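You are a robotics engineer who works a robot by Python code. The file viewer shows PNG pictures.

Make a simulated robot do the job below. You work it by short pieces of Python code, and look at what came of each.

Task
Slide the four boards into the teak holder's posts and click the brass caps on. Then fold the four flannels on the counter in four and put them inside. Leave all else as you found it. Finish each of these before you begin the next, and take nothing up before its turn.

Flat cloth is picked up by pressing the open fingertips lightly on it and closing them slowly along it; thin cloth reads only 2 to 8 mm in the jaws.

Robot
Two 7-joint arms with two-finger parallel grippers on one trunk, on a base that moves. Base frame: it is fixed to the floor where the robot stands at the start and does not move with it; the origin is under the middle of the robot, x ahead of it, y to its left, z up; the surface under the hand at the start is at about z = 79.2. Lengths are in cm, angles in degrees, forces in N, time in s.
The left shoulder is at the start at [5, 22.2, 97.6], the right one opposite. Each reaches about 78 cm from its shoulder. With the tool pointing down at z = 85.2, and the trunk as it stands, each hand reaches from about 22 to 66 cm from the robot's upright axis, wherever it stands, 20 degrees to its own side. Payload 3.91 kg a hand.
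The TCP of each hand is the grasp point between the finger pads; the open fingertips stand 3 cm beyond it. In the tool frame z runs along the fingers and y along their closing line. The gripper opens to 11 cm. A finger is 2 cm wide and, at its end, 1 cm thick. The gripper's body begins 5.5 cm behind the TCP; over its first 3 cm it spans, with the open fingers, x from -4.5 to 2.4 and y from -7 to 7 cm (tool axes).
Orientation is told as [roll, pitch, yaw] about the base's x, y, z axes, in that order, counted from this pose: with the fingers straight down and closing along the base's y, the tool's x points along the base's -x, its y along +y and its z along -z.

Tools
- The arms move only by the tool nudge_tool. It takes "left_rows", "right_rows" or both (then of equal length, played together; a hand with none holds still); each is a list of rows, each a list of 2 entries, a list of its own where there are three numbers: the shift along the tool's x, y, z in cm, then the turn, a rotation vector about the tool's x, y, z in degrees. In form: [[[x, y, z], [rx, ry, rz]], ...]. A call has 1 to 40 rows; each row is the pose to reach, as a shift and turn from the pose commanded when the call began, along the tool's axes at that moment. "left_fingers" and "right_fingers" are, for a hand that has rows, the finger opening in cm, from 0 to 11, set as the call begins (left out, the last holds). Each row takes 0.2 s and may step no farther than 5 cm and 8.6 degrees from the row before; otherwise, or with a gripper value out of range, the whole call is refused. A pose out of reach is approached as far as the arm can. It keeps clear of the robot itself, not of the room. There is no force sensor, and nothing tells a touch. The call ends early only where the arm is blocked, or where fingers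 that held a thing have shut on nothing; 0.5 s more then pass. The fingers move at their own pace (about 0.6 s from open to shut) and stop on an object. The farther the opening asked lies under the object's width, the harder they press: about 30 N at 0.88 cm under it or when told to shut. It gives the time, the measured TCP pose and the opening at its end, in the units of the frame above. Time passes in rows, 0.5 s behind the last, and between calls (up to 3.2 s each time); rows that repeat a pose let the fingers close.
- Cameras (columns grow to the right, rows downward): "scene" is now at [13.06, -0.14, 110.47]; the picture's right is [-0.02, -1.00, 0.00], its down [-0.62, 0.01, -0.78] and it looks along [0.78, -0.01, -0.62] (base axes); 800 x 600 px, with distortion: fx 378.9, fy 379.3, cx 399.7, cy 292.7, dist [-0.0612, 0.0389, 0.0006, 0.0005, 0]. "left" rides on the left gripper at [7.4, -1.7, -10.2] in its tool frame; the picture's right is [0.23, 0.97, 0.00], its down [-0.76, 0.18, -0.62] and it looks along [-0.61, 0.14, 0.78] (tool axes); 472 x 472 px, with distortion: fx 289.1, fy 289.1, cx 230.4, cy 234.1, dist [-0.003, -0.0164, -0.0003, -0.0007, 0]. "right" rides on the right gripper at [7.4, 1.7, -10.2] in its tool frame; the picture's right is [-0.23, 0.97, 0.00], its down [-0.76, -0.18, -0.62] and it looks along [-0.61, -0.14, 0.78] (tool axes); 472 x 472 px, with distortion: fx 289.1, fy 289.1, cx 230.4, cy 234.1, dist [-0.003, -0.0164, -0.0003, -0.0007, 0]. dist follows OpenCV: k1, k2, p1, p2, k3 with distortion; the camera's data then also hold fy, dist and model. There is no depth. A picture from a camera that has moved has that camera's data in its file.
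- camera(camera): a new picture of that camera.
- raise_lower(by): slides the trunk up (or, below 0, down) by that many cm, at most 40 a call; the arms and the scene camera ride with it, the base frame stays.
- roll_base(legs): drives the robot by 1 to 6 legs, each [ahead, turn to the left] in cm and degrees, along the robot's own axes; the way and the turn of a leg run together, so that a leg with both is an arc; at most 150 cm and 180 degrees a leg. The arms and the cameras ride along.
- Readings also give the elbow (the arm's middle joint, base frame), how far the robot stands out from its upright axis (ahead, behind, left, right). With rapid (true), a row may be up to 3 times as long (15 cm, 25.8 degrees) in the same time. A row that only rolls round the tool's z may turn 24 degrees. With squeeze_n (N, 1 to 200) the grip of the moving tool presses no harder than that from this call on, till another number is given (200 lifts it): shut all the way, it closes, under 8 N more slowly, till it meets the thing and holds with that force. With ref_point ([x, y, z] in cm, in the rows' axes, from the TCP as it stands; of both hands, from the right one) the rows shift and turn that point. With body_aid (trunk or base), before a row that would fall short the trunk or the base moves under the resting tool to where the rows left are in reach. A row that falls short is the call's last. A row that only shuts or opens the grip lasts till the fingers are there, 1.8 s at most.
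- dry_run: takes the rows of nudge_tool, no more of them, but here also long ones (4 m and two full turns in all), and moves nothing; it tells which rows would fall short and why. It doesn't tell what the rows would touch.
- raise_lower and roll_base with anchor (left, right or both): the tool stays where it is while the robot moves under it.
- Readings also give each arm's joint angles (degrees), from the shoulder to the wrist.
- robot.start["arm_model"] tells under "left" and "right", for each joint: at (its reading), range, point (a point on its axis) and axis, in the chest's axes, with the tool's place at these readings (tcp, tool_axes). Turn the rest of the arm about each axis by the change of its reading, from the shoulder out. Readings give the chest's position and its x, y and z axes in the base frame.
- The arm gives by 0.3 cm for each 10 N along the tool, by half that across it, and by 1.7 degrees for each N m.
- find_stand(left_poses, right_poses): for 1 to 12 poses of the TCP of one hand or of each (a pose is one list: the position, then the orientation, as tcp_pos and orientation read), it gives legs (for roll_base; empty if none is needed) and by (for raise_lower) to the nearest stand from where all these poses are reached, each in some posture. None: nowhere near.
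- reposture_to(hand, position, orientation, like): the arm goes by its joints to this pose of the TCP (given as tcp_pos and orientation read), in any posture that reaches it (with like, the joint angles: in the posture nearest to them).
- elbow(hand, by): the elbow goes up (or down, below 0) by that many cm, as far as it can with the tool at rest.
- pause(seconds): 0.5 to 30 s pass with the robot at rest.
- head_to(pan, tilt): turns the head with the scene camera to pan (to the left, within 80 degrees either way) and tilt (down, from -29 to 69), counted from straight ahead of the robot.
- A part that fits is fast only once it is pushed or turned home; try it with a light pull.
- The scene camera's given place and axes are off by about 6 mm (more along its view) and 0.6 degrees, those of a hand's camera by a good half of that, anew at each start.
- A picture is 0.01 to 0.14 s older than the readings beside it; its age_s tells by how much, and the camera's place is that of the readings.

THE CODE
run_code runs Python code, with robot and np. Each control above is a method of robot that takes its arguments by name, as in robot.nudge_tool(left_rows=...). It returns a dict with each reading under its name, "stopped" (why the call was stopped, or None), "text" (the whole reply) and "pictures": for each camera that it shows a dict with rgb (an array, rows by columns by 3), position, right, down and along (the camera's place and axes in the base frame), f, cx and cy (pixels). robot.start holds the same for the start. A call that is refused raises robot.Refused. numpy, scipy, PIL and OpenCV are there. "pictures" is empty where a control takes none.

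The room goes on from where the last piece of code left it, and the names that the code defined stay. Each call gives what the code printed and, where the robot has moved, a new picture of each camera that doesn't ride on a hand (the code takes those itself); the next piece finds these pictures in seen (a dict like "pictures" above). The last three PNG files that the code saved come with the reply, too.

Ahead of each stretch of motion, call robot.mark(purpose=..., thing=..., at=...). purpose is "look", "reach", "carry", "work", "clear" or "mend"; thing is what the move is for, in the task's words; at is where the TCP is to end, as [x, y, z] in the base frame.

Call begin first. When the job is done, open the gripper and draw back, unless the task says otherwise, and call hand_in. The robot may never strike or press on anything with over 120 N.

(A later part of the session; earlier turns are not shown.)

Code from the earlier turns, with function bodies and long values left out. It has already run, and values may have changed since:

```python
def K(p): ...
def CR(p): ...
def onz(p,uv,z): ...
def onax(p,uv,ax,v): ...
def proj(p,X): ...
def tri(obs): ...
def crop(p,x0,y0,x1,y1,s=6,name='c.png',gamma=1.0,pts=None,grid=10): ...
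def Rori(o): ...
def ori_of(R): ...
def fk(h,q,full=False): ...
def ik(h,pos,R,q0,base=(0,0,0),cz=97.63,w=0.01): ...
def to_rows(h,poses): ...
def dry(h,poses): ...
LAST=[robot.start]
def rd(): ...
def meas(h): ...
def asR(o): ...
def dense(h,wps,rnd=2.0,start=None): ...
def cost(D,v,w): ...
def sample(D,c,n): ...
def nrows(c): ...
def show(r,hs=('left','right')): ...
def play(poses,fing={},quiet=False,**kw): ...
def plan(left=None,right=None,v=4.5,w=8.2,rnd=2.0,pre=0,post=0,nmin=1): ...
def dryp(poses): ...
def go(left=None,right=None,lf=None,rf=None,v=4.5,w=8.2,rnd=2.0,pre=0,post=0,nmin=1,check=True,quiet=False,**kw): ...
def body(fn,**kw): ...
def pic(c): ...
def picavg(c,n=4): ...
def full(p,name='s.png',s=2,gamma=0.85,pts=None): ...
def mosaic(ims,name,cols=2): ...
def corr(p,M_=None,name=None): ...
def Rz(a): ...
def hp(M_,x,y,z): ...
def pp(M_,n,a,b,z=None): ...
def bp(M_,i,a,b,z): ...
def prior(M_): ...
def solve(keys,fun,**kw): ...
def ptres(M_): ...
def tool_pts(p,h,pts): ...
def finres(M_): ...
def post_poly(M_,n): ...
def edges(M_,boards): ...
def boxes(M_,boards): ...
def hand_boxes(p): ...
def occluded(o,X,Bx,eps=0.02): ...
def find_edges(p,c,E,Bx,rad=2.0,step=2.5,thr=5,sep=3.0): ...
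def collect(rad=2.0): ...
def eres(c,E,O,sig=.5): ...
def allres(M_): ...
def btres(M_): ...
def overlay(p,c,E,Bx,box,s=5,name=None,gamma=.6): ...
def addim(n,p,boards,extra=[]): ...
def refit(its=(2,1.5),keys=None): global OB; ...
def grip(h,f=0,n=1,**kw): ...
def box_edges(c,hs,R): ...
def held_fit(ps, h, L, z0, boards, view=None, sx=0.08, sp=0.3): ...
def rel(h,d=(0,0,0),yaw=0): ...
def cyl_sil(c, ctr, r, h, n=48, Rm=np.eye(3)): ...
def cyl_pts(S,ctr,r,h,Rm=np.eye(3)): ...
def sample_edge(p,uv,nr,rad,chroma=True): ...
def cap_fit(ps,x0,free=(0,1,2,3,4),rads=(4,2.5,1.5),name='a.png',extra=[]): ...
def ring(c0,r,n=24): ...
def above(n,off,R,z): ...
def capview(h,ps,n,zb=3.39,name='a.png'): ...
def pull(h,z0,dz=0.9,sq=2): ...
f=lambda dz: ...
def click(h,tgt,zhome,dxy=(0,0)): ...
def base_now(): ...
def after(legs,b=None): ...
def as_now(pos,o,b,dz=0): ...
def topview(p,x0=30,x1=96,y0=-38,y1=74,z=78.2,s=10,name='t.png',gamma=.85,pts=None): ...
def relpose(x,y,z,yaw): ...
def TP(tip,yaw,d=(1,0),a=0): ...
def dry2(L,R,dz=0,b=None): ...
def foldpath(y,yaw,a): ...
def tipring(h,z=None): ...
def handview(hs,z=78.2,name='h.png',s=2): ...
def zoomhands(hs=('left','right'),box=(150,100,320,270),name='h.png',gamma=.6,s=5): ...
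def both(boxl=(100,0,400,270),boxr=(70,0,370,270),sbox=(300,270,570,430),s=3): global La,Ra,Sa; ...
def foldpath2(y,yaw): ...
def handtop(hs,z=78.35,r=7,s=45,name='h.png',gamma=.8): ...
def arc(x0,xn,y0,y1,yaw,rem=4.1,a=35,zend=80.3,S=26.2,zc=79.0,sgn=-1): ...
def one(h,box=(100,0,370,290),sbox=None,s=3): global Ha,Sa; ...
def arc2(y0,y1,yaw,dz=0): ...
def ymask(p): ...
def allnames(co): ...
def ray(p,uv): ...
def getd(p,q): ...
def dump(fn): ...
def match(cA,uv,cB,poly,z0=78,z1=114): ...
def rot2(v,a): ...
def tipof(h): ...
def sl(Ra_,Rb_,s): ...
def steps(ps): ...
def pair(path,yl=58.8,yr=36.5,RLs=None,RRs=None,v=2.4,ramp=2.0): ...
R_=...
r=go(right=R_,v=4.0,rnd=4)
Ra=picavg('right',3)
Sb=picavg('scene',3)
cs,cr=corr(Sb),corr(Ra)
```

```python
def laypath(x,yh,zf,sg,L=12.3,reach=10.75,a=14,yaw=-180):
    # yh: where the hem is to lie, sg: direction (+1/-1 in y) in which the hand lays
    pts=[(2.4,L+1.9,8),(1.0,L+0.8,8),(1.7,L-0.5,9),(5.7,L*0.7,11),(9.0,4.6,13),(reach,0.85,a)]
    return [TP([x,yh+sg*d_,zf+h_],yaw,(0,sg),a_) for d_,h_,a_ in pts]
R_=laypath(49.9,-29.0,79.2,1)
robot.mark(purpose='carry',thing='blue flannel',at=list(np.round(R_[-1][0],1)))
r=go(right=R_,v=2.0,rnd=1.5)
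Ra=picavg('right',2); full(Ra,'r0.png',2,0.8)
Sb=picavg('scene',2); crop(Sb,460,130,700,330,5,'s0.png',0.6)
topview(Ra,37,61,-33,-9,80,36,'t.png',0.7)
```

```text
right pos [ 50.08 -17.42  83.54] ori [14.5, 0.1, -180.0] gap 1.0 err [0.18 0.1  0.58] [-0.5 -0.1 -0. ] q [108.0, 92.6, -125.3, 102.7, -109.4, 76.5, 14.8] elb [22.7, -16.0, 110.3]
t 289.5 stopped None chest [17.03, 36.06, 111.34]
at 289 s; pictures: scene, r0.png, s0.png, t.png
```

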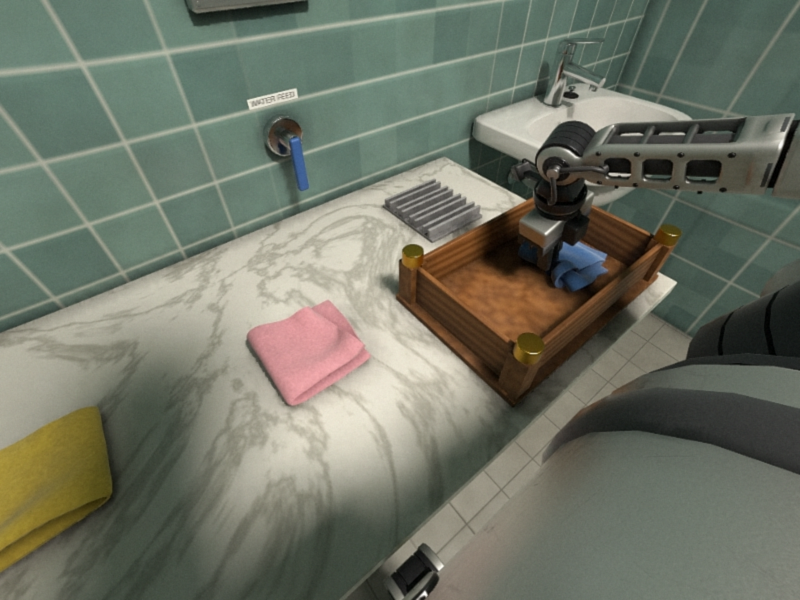

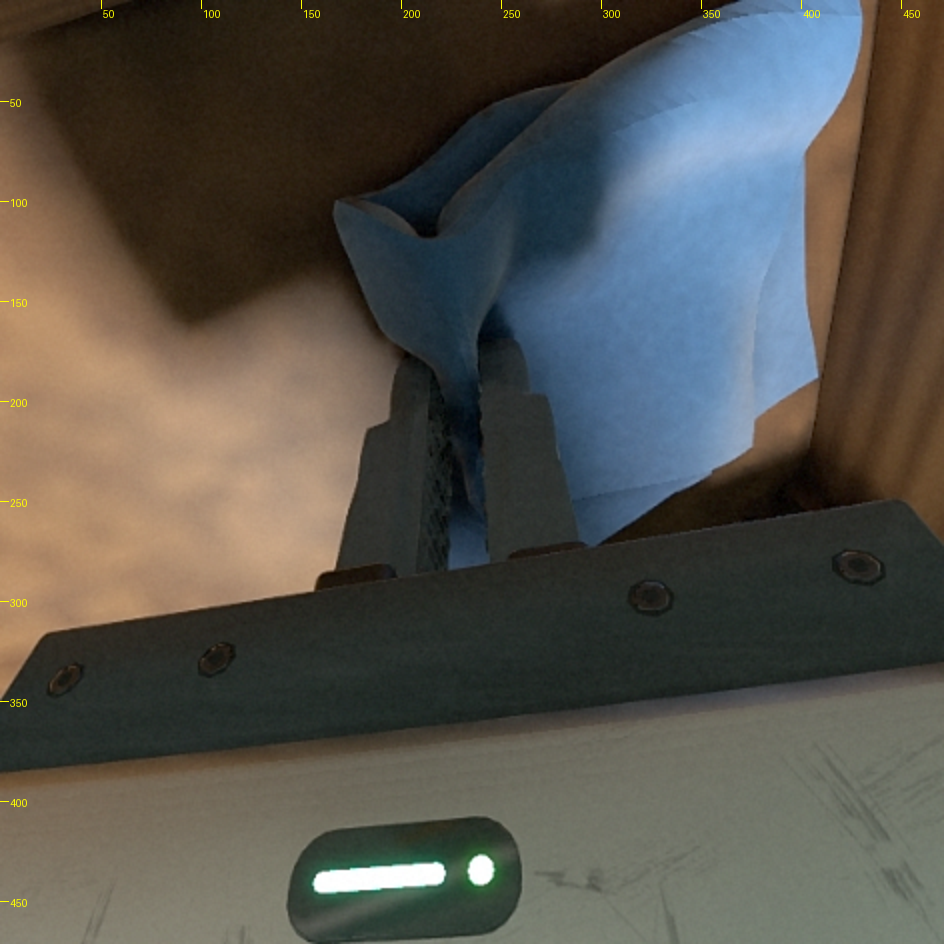

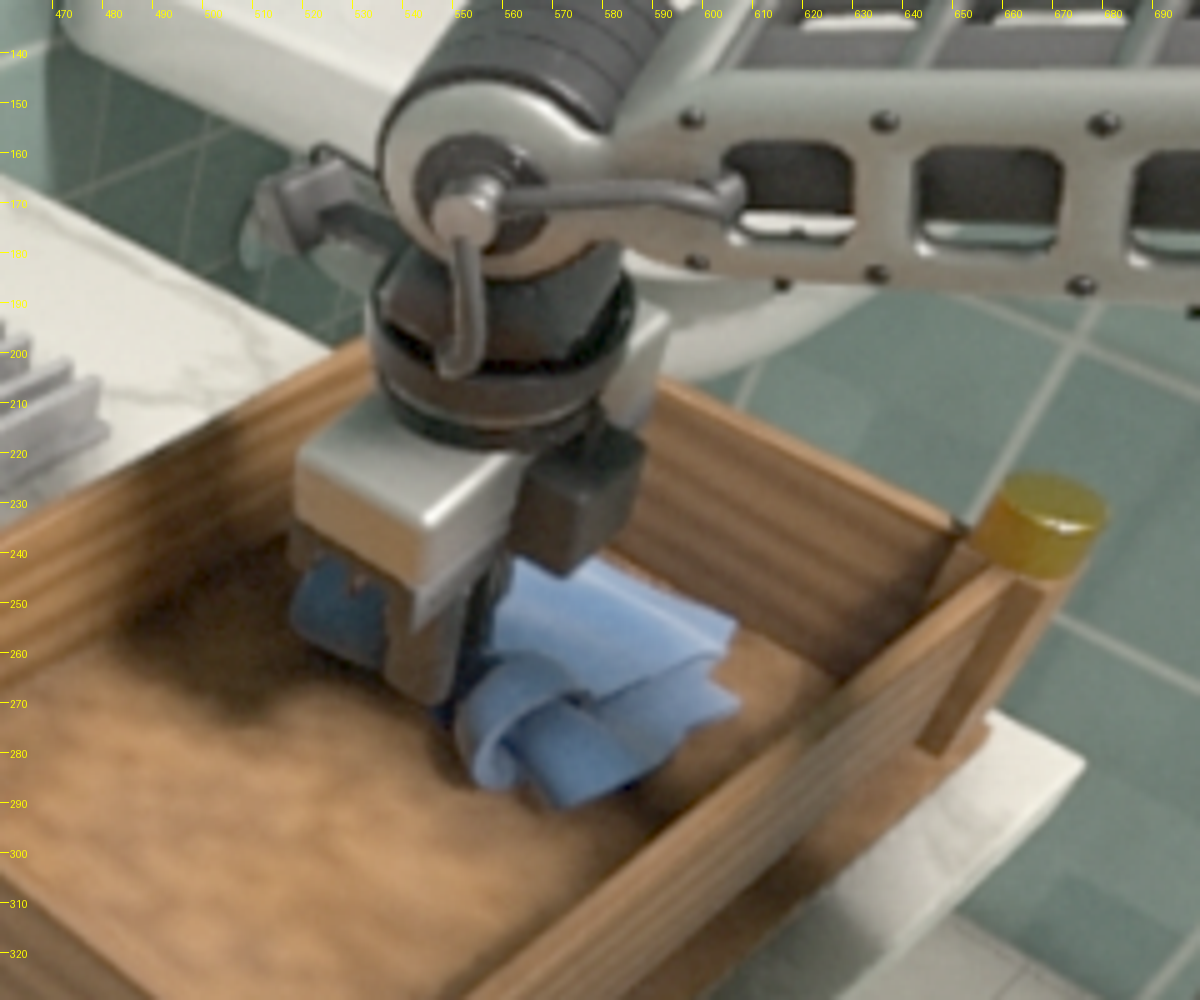

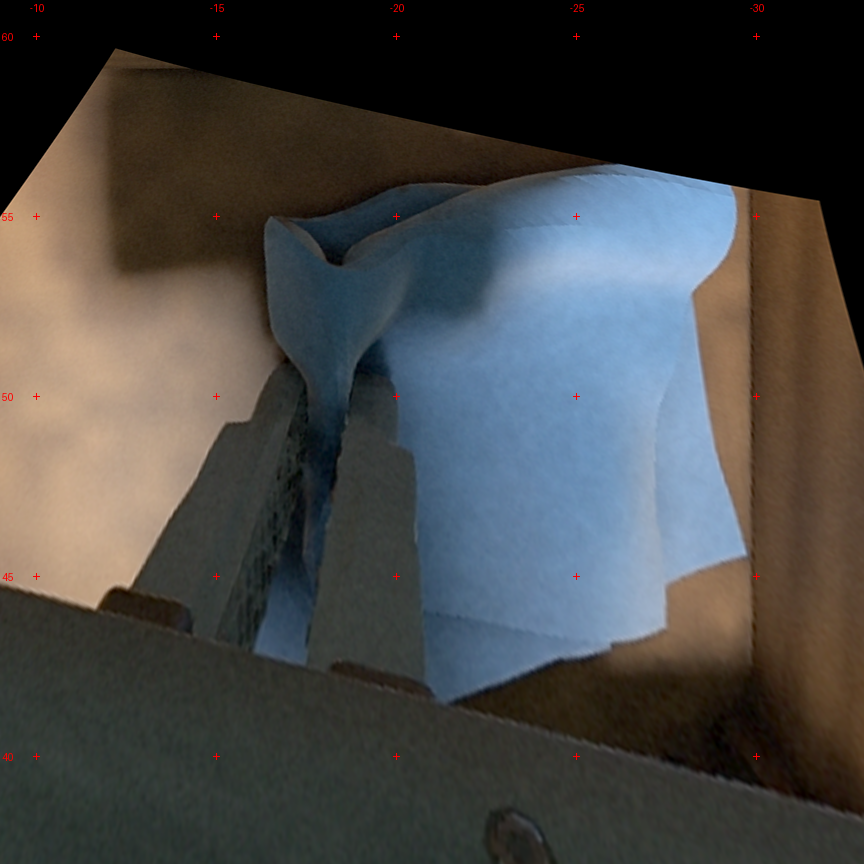

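```python
robot.mark(purpose='clear',thing='blue flannel',at=[50,-15,93])
R_=[TP([49.9,-18.2,80.4],-180,(0,1),14),TP([49.9,-17.2,82.5],-180,(0,1),12),TP([50.5,-15.5,90],-180,(0,1),6)]
r=go(right=R_,rf=4.4,v=2.4,rnd=1,pre=2,squeeze_n=200)
Ra=picavg('right',3); full(Ra,'r0.png',2,0.8)
Sb=picavg('scene',3); crop(Sb,460,170,700,330,5,'s0.png',0.6)
topview(Ra,37,61,-33,-9,80,36,'t.png',0.7)
```

```text
right pos [ 50.57 -15.17  93.11] ori [6.1, -0.2, -179.8] gap 4.4 err [0.07 0.02 0.13] [-0.1  0.2  0.2] q [114.1, 94.5, -111.3, 103.9, -97.1, 94.3, 9.1] elb [22.0, -16.1, 110.5]
t 291.8 stopped None chest [17.07, 35.98, 111.32]
at 292 s; pictures: scene, r0.png, s0.png, t.png
```

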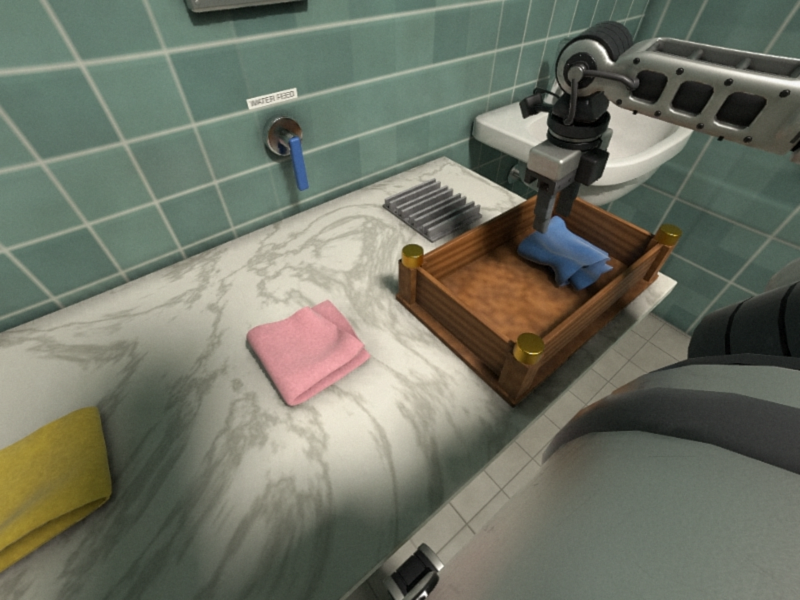

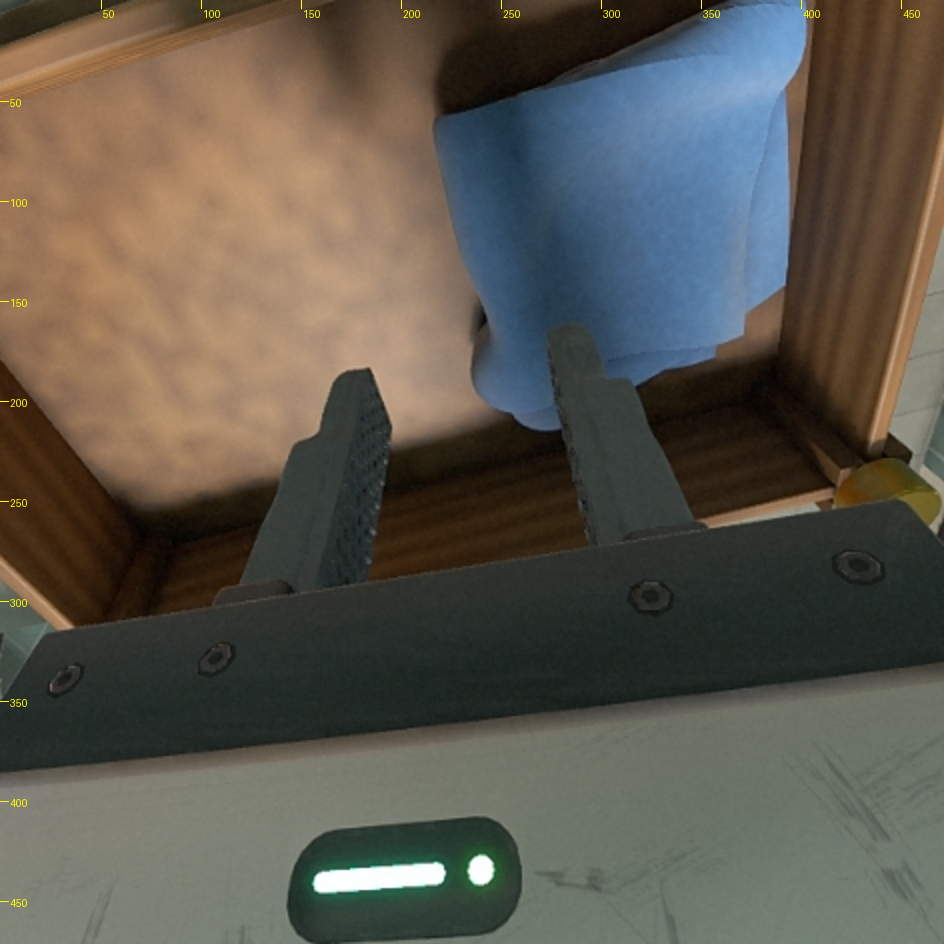

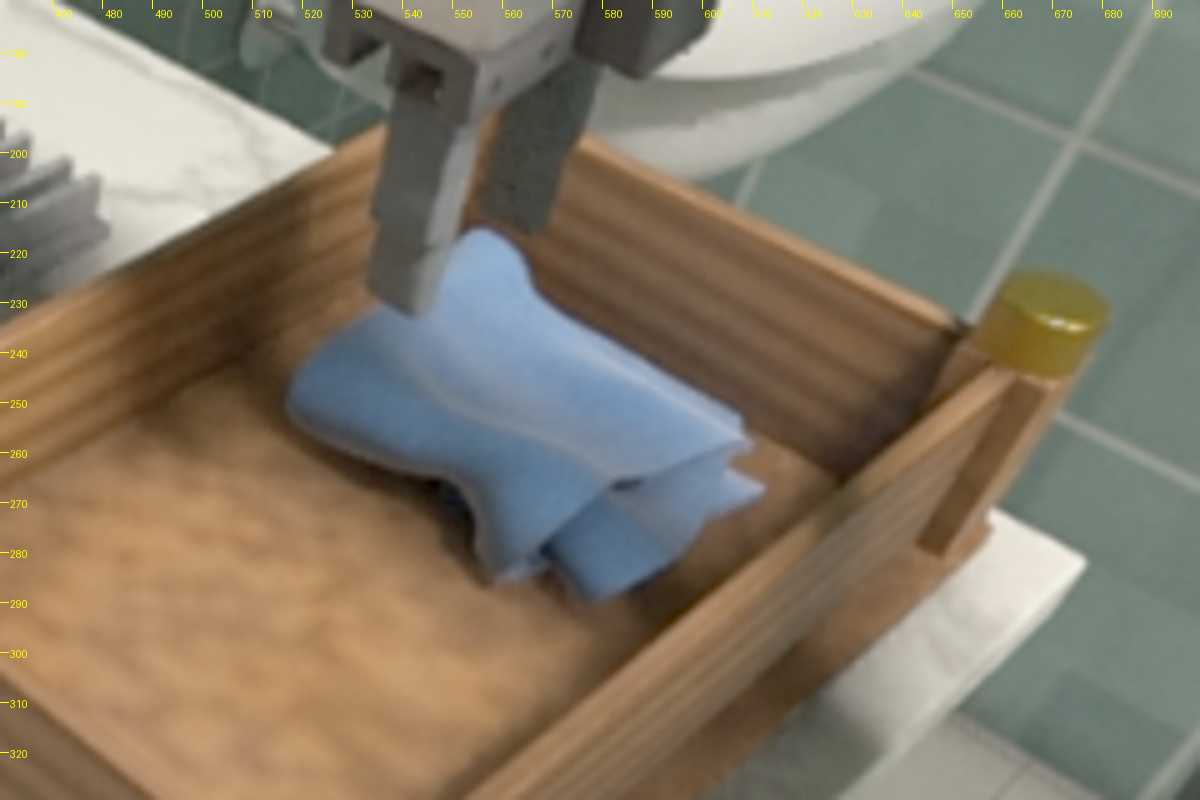

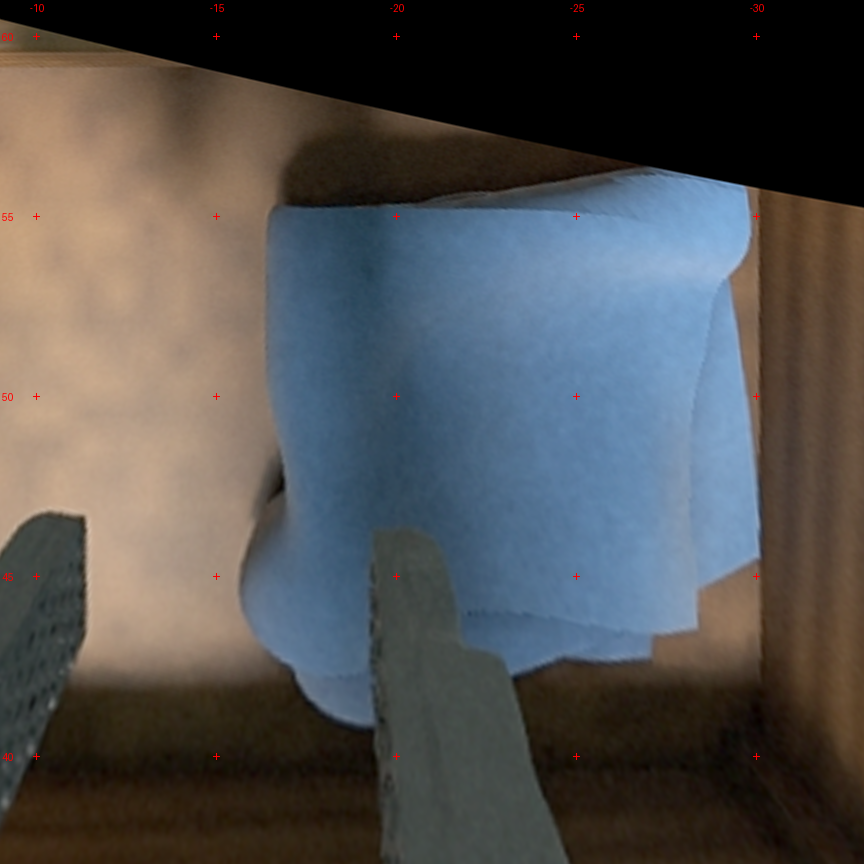

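```python
Ra=picavg('right',8); Sb=picavg('scene',10)
crop(Sb,505,205,625,300,10,'s0.png',0.6); crop(Ra,205,0,415,225,5,'r0.png',0.7)
cs,cr=corr(Sb),corr(Ra)
for a_,b_ in [((607,253),(392,142)),((610,258),(371,167)),((612,267),(357,178)),((605,264),(357,178)),((557,215),(395,5))]:
    print(a_,b_,tri([(cs,a_),(cr,b_)]))
```

```text
(607, 253) (392, 142) (array([ 45.43, -30.19,  79.75]), [array([ 0.2, -0.1]), array([-0.4, -0.3])])
(610, 258) (371, 167) (array([ 43.99, -27.97,  80.7 ]), [array([ 0., -0.]), array([-0.1, -0.1])])
(612, 267) (357, 178) (array([ 42.76, -27.06,  79.98]), [array([ 0.1, -0.1]), array([-0.2, -0.1])])
(605, 264) (357, 178) (array([ 43.57, -26.37,  80.7 ]), [array([ 2.4, -1. ]), array([-3.7, -2.5])])
(557, 215) (395, 5) (array([ 55.84, -27.49,  83.32]), [array([-1.1,  0.3]), array([2.5, 2.2])])
at 292 s; pictures: s0.png, r0.png
```

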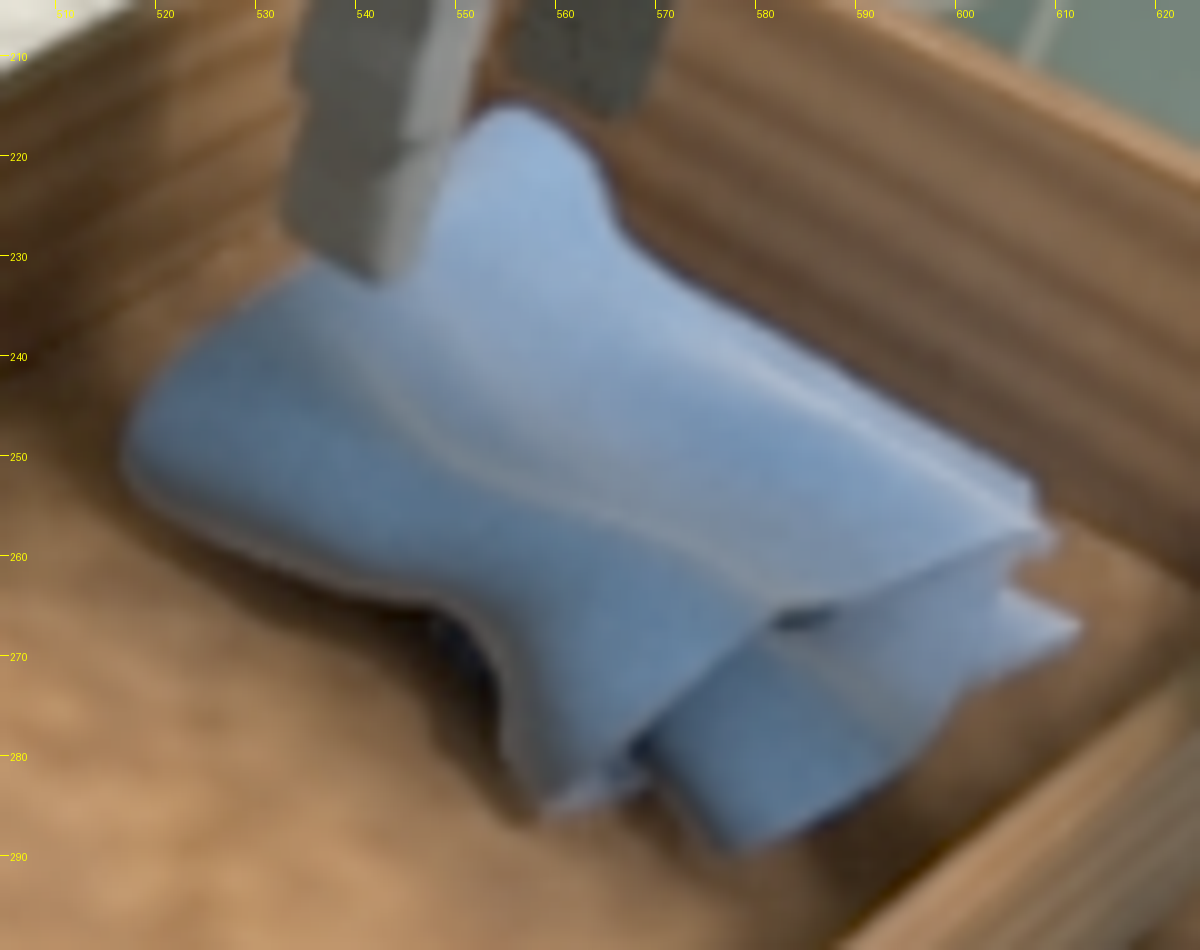

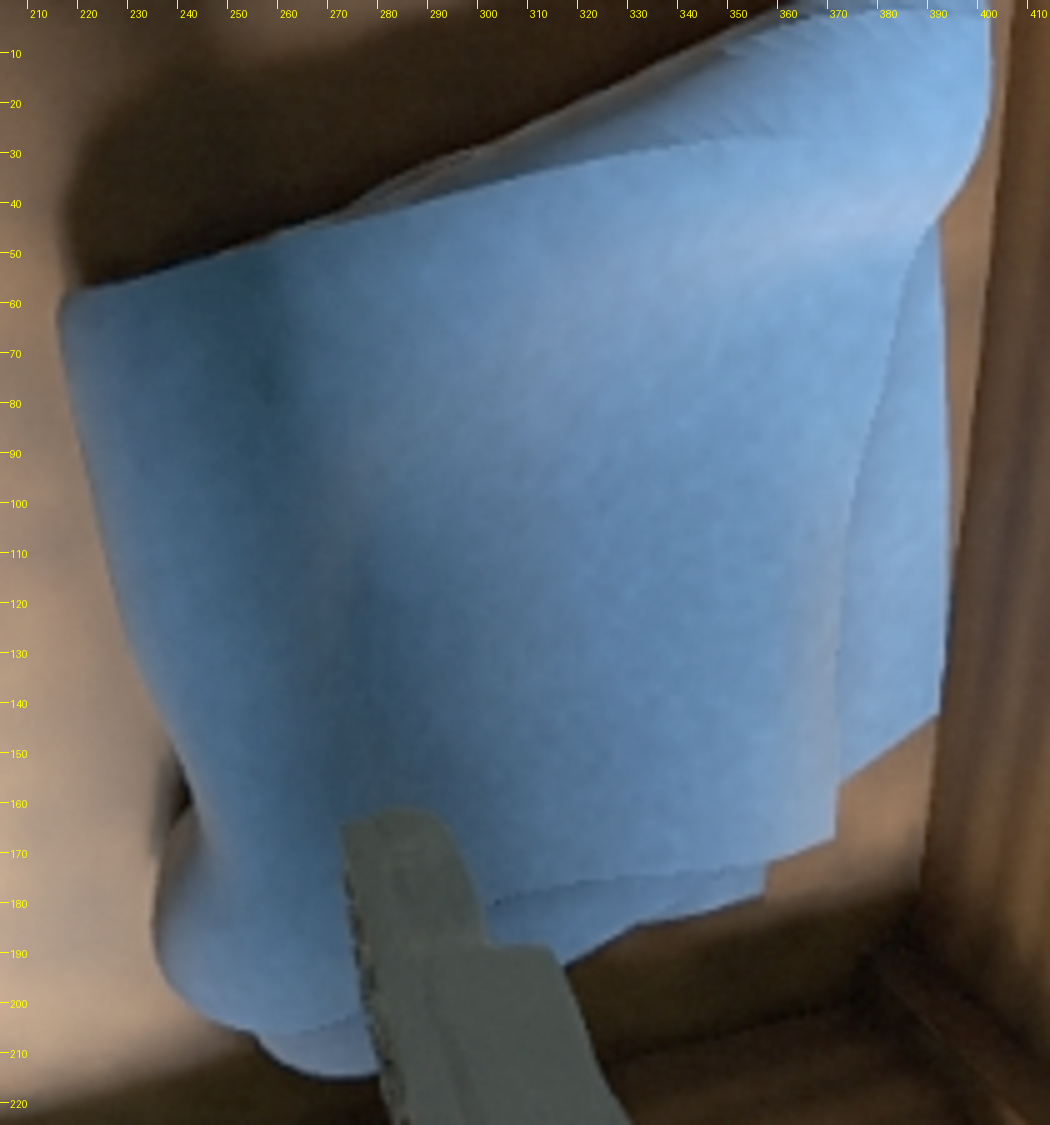

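```python
R_=[TP([49.5,4,92],-180),TP([46,40,88],-180,(0,-1),6),TP([44,57.5,84],-180,(0,-1),13),TP([44,58.3,82.5],-180,(0,-1),14)]
print(dry('right',R_+[TP([44,58.3,78.4],-180,(0,-1),14)]))
robot.mark(purpose='reach',thing='striped flannel',at=[44,57.6,81.3])
r=go(right=R_,v=4.8,rnd=3)
Ra=picavg('right',3); full(Ra,'r0.png',2,0.8)
topview(Ra,33,55,52,76,79.2,36,'t.png',0.8)
```

```text
every row is in reach
right pos [43.79 57.57 85.69] ori [-14.1, -0.3, 180.0] gap 4.4 err [-0.21 -0.    0.28] [ 0.1  0.3 -0. ] q [91.2, -19.6, -104.4, 86.4, -91.8, 61.6, 107.1] elb [49.5, 25.6, 111.4]
t 295.8 stopped None chest [17.08, 35.98, 111.27]
at 296 s; pictures: scene, r0.png, t.png
```

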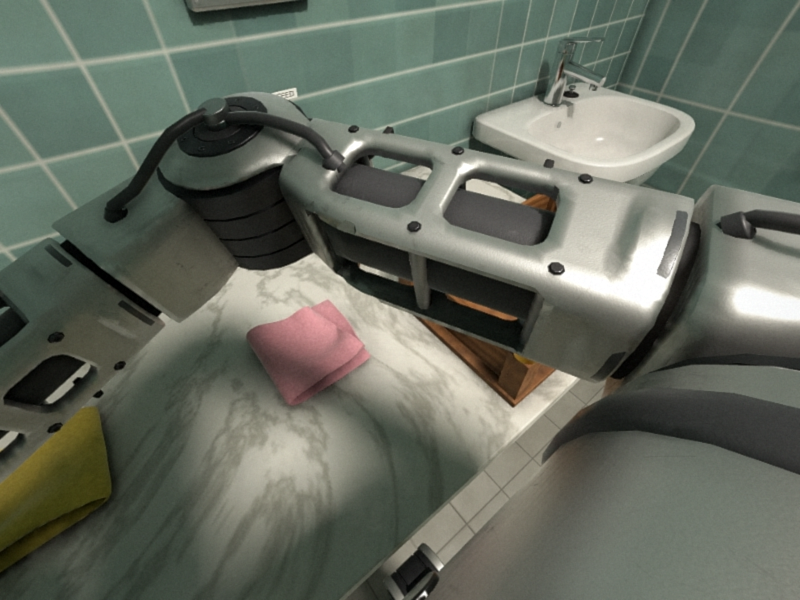

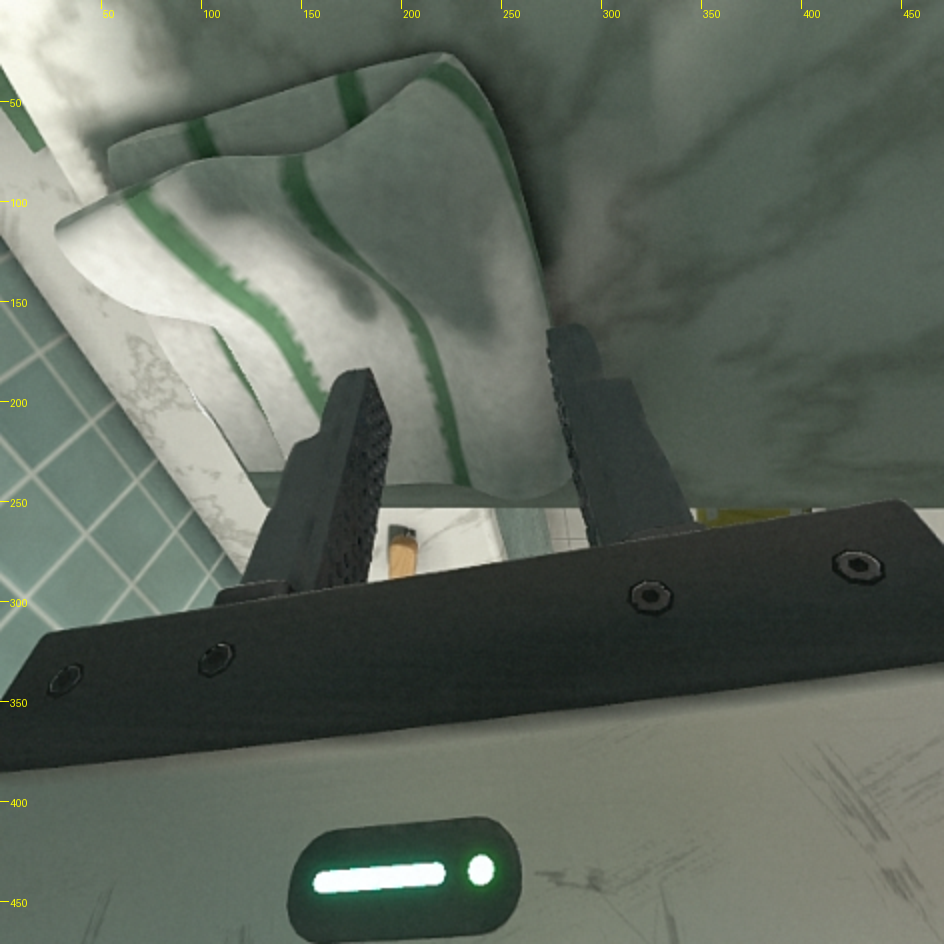

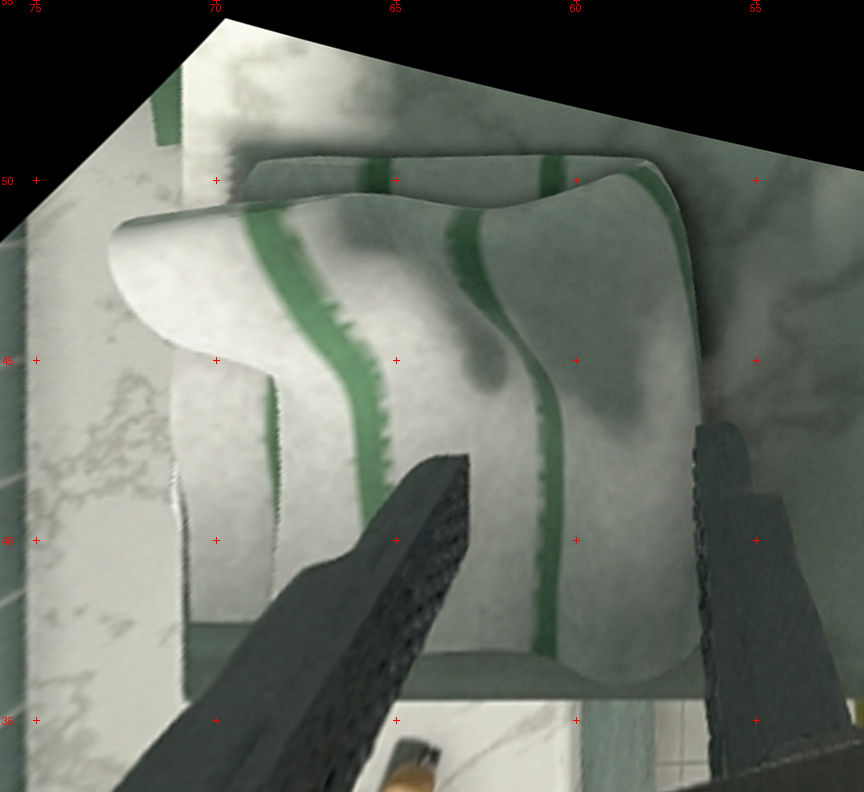

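```python
r=go(right=[TP([44.2,58.45,81.3],-180,(0,-1),14),TP([44.2,58.45,78.4],-180,(0,-1),14)],v=2,rnd=0.5)
Ra=picavg('right',2); crop(Ra,20,10,360,280,3,'r1.png',0.8)
p_,R_m=meas('right')[:2]
print(p_)
```

```text
right pos [44.   57.73 81.72] ori [-14.3, -0.2, -179.9] gap 4.4 err [-0.2   0.01  0.41] [0.3 0.2 0.1] q [86.8, -20.8, -109.1, 83.3, -95.0, 58.0, 106.5] elb [49.1, 26.1, 109.1]
t 296.9 stopped None chest [17.06, 35.96, 111.28]
[44.   57.73 81.72]
at 297 s; pictures: scene, r1.png
```

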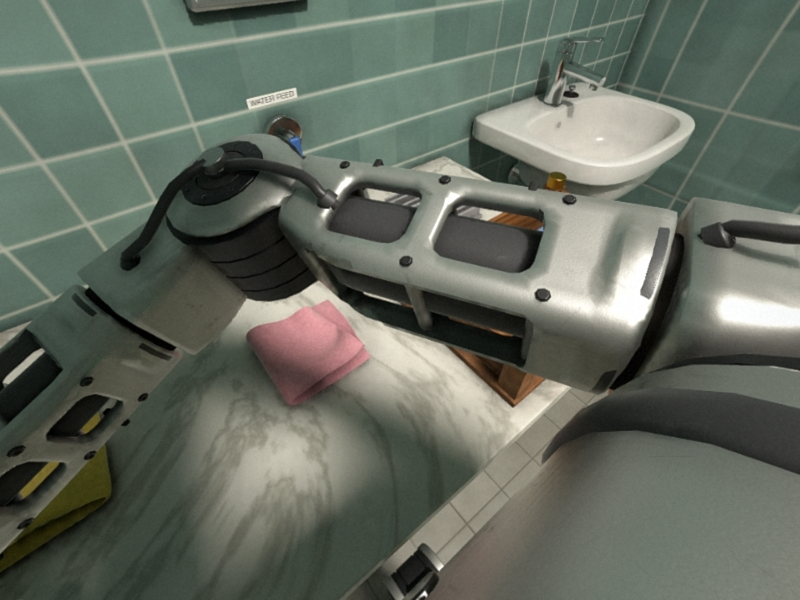

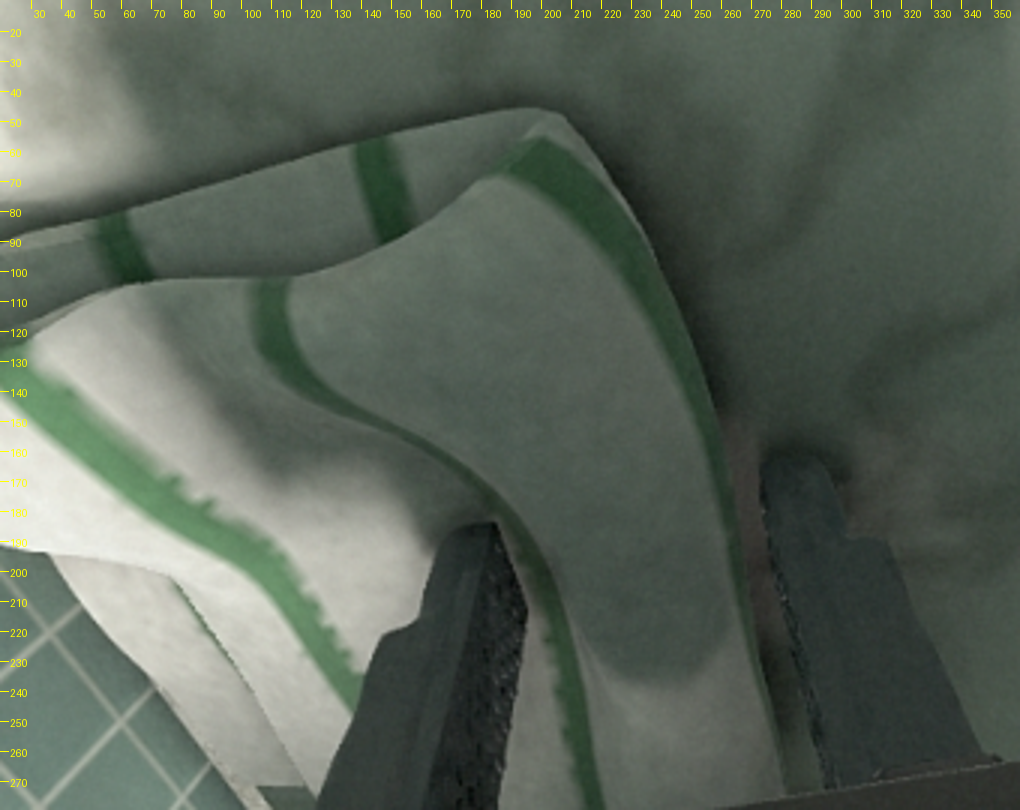

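```python
r=grip('right',0,squeeze_n=20)
Ra=picavg('right',2); crop(Ra,20,10,360,280,3,'r1.png',0.8)
topview(Ra,33,55,52,76,79.2,30,'t.png',0.8)
```

```text
right pos [43.98 57.73 81.89] ori [-14.5, 0.0, -179.8] gap 1.29 err [-0.22  0.01  0.58] [0.5 0.  0.2] q [87.1, -20.7, -108.9, 83.7, -95.1, 58.0, 106.6] elb [49.2, 26.0, 109.2]
t 299.1 stopped None chest [17.05, 35.96, 111.27]
at 299 s; pictures: scene, r1.png, t.png
```

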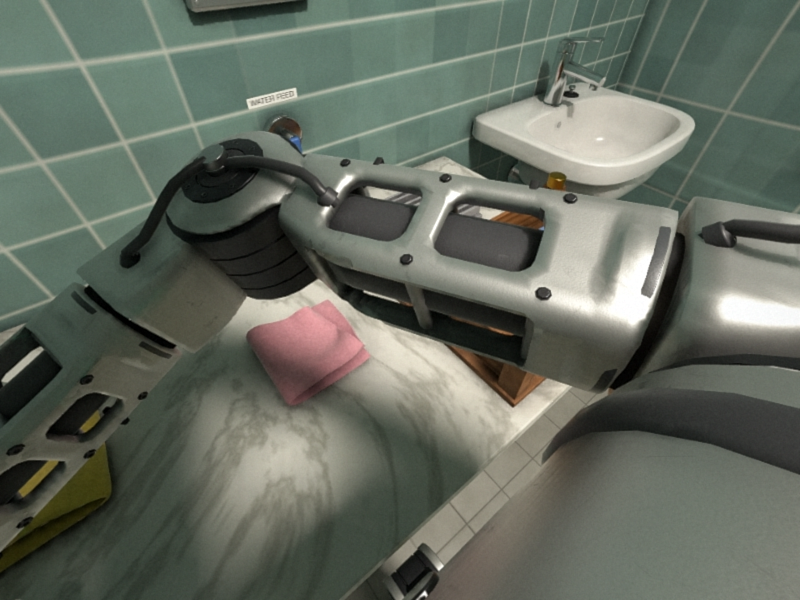

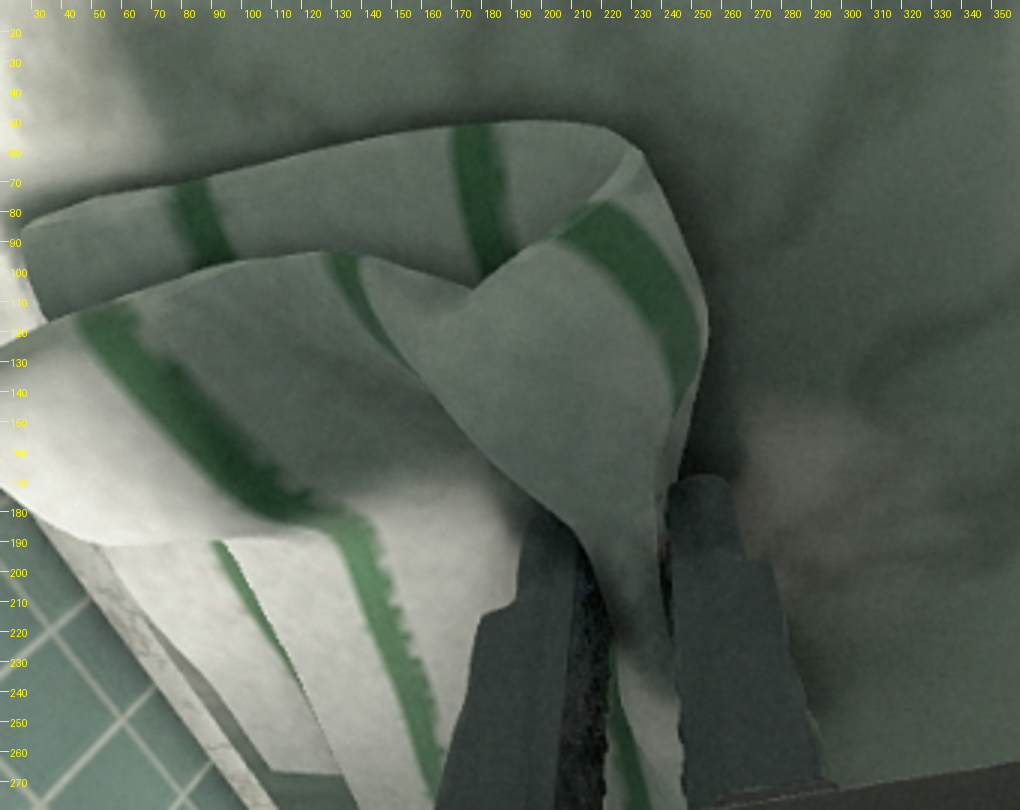

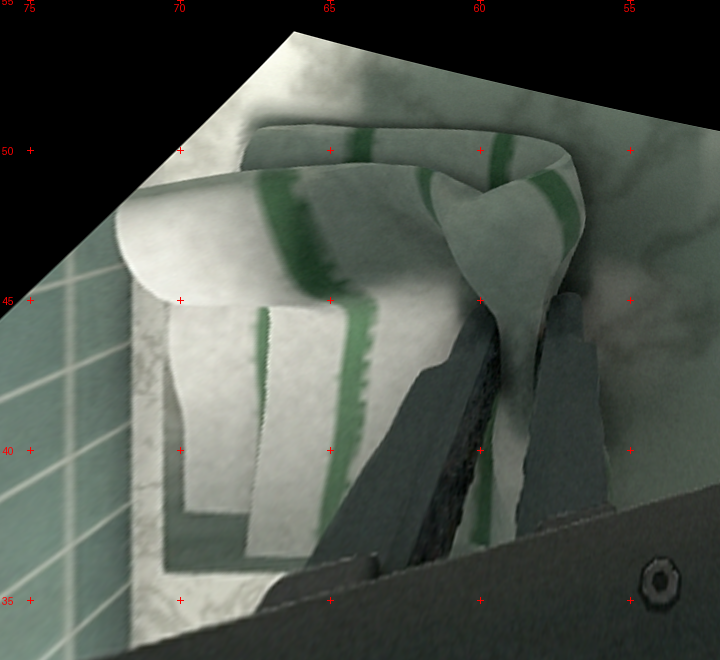

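```python
R_=[TP([44.4,59.5,85],-180,(0,-1),12),TP([45.5,54,94],-180,(0,-1),9),TP([48,30,99],-180,(0,-1),7),TP([49.1,10,101],-180,(0,-1),6),TP([49.1,-0.5,100.5],-180,(0,-1),6),TP([49.1,-2,96],-180,(0,-1),8)]
print(dry('right',R_))
robot.mark(purpose='carry',thing='striped flannel',at=[49.1,-2.4,99])
r=go(right=R_,v=4.0,rnd=4)
Ra=picavg('right',2); full(Ra,'r0.png',2,0.8)
Sb=picavg('scene',2); crop(Sb,380,100,700,420,3,'s0.png',0.7)
```

```text
every row is in reach
right pos [49.12 -2.47 99.14] ori [-7.9, -0.1, -180.0] gap 1.07 err [ 0.02 -0.05  0.17] [-0.1  0.1  0. ] q [97.3, 91.6, -83.7, 117.9, -76.5, 98.5, 28.2] elb [23.2, -16.1, 111.7]
t 303.7 stopped None chest [17.08, 35.98, 111.34]
at 304 s; pictures: scene, r0.png, s0.png
```

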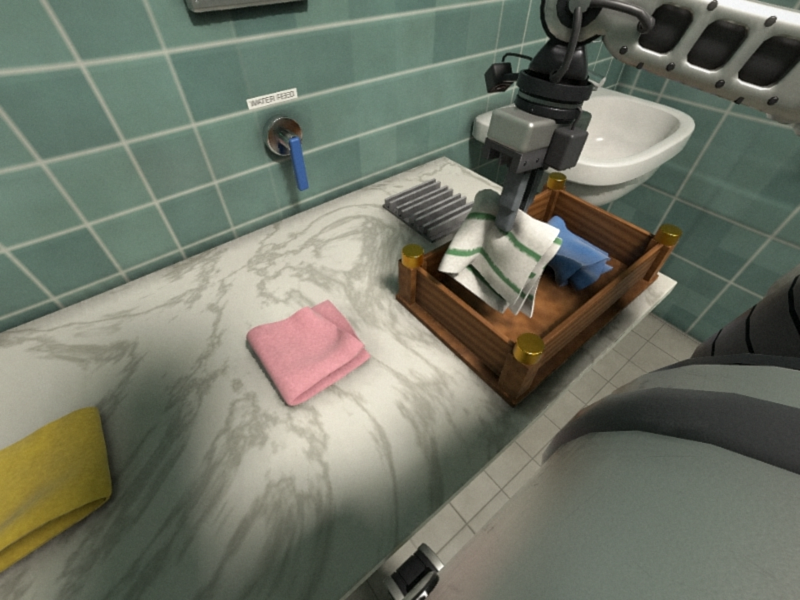

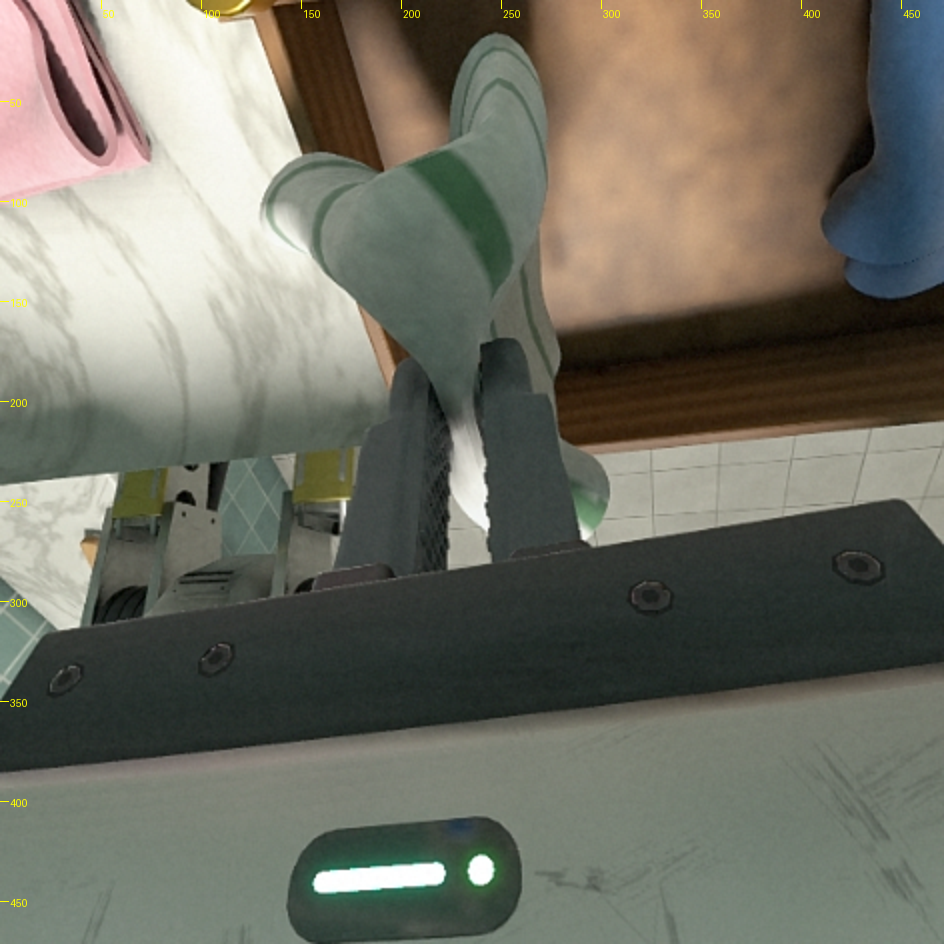

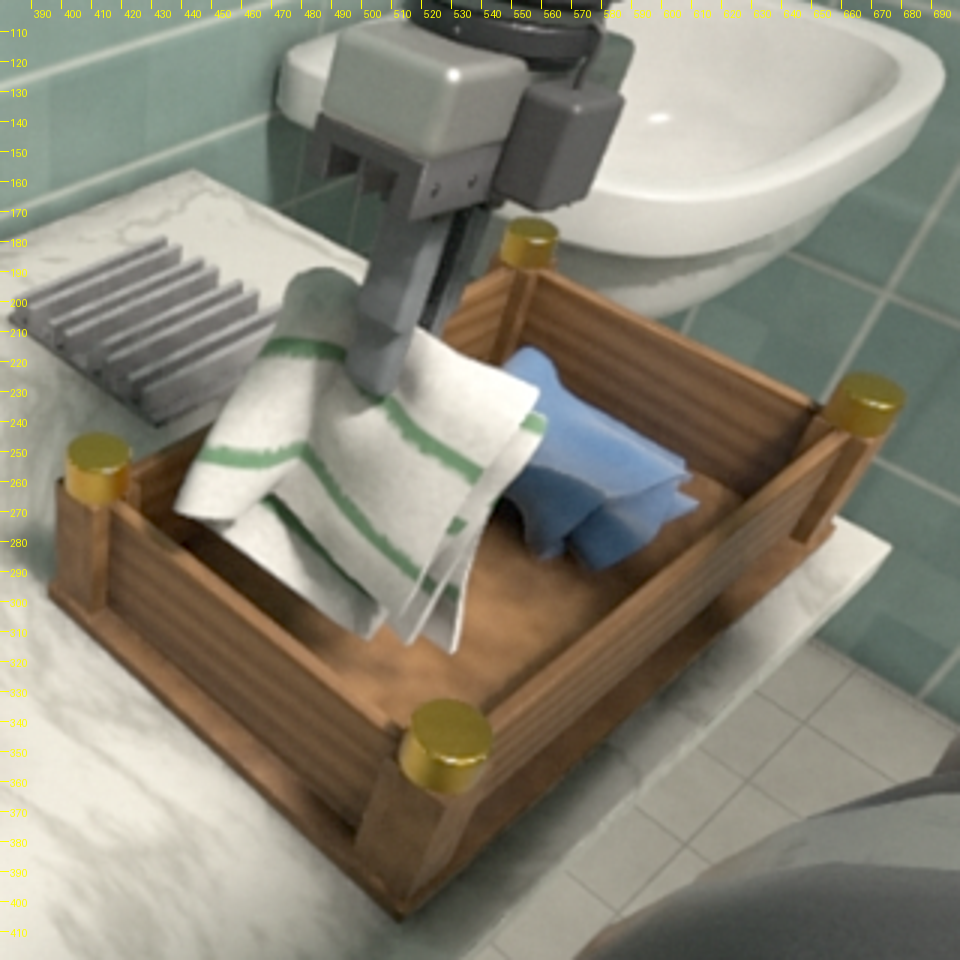

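```python
Ra=picavg('right',3); Sb=picavg('scene',3)
crop(Sb,425,180,575,330,7,'s0.png',0.9); crop(Ra,120,0,320,280,4,'r0.png',0.8)
cs,cr=corr(Sb),corr(Ra)
for a_,b_ in [((439,270),(140,85)),((439,270),(133,100)),((454,277),(247,18))]:
    print(a_,b_,tri([(cs,a_),(cr,b_)]))
for uv in [(503,312),(516,314),(531,317),(509,309)]:
    print(uv,[np.round(onax(cs,uv,1,y_),1) for y_ in(0,-2,-4)])
for uv in [(247,18),(227,60),(272,60),(278,178)]:
    print(uv,[np.round(onz(cr,uv,z_),1) for z_ in(84,88)])
```

```text
(439, 270) (140, 85) (array([53.83,  4.18, 88.99]), [array([0.1, 0. ]), array([-0.3, -0.2])])
(439, 270) (133, 100) (array([53.22,  4.75, 89.73]), [array([0.5, 0.2]), array([-1. , -0.7])])
(454, 277) (247, 18) (array([55.98, -2.44, 82.07]), [array([3.9, 0.7]), array([-6.3, -6.2])])
(503, 312) [array([45.3,  0. , 85.1]), array([46.5, -2. , 82.7]), array([47.6, -4. , 80.3])]
(516, 314) [array([43.5,  0. , 86.4]), array([44.5, -2. , 84.1]), array([45.5, -4. , 81.7])]
(531, 317) [array([41.4, -0. , 87.7]), array([42.3, -2. , 85.4]), array([43.2, -4. , 83.2])]
(509, 309) [array([44.6,  0. , 86.4]), array([45.7, -2. , 84. ]), array([46.8, -4. , 81.7])]
(247, 18) [array([55.6, -3. , 84. ]), array([55.8, -3.4, 88. ])]
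(227, 60) [array([53.4, -1. , 84. ]), array([53.9, -1.8, 88. ])]
(272, 60) [array([52.7, -4.4, 84. ]), array([53.3, -4.6, 88. ])]
(278, 178) [array([42.7, -3.5, 84. ]), array([44.9, -3.9, 88. ])]
at 305 s; pictures: s0.png, r0.png
```

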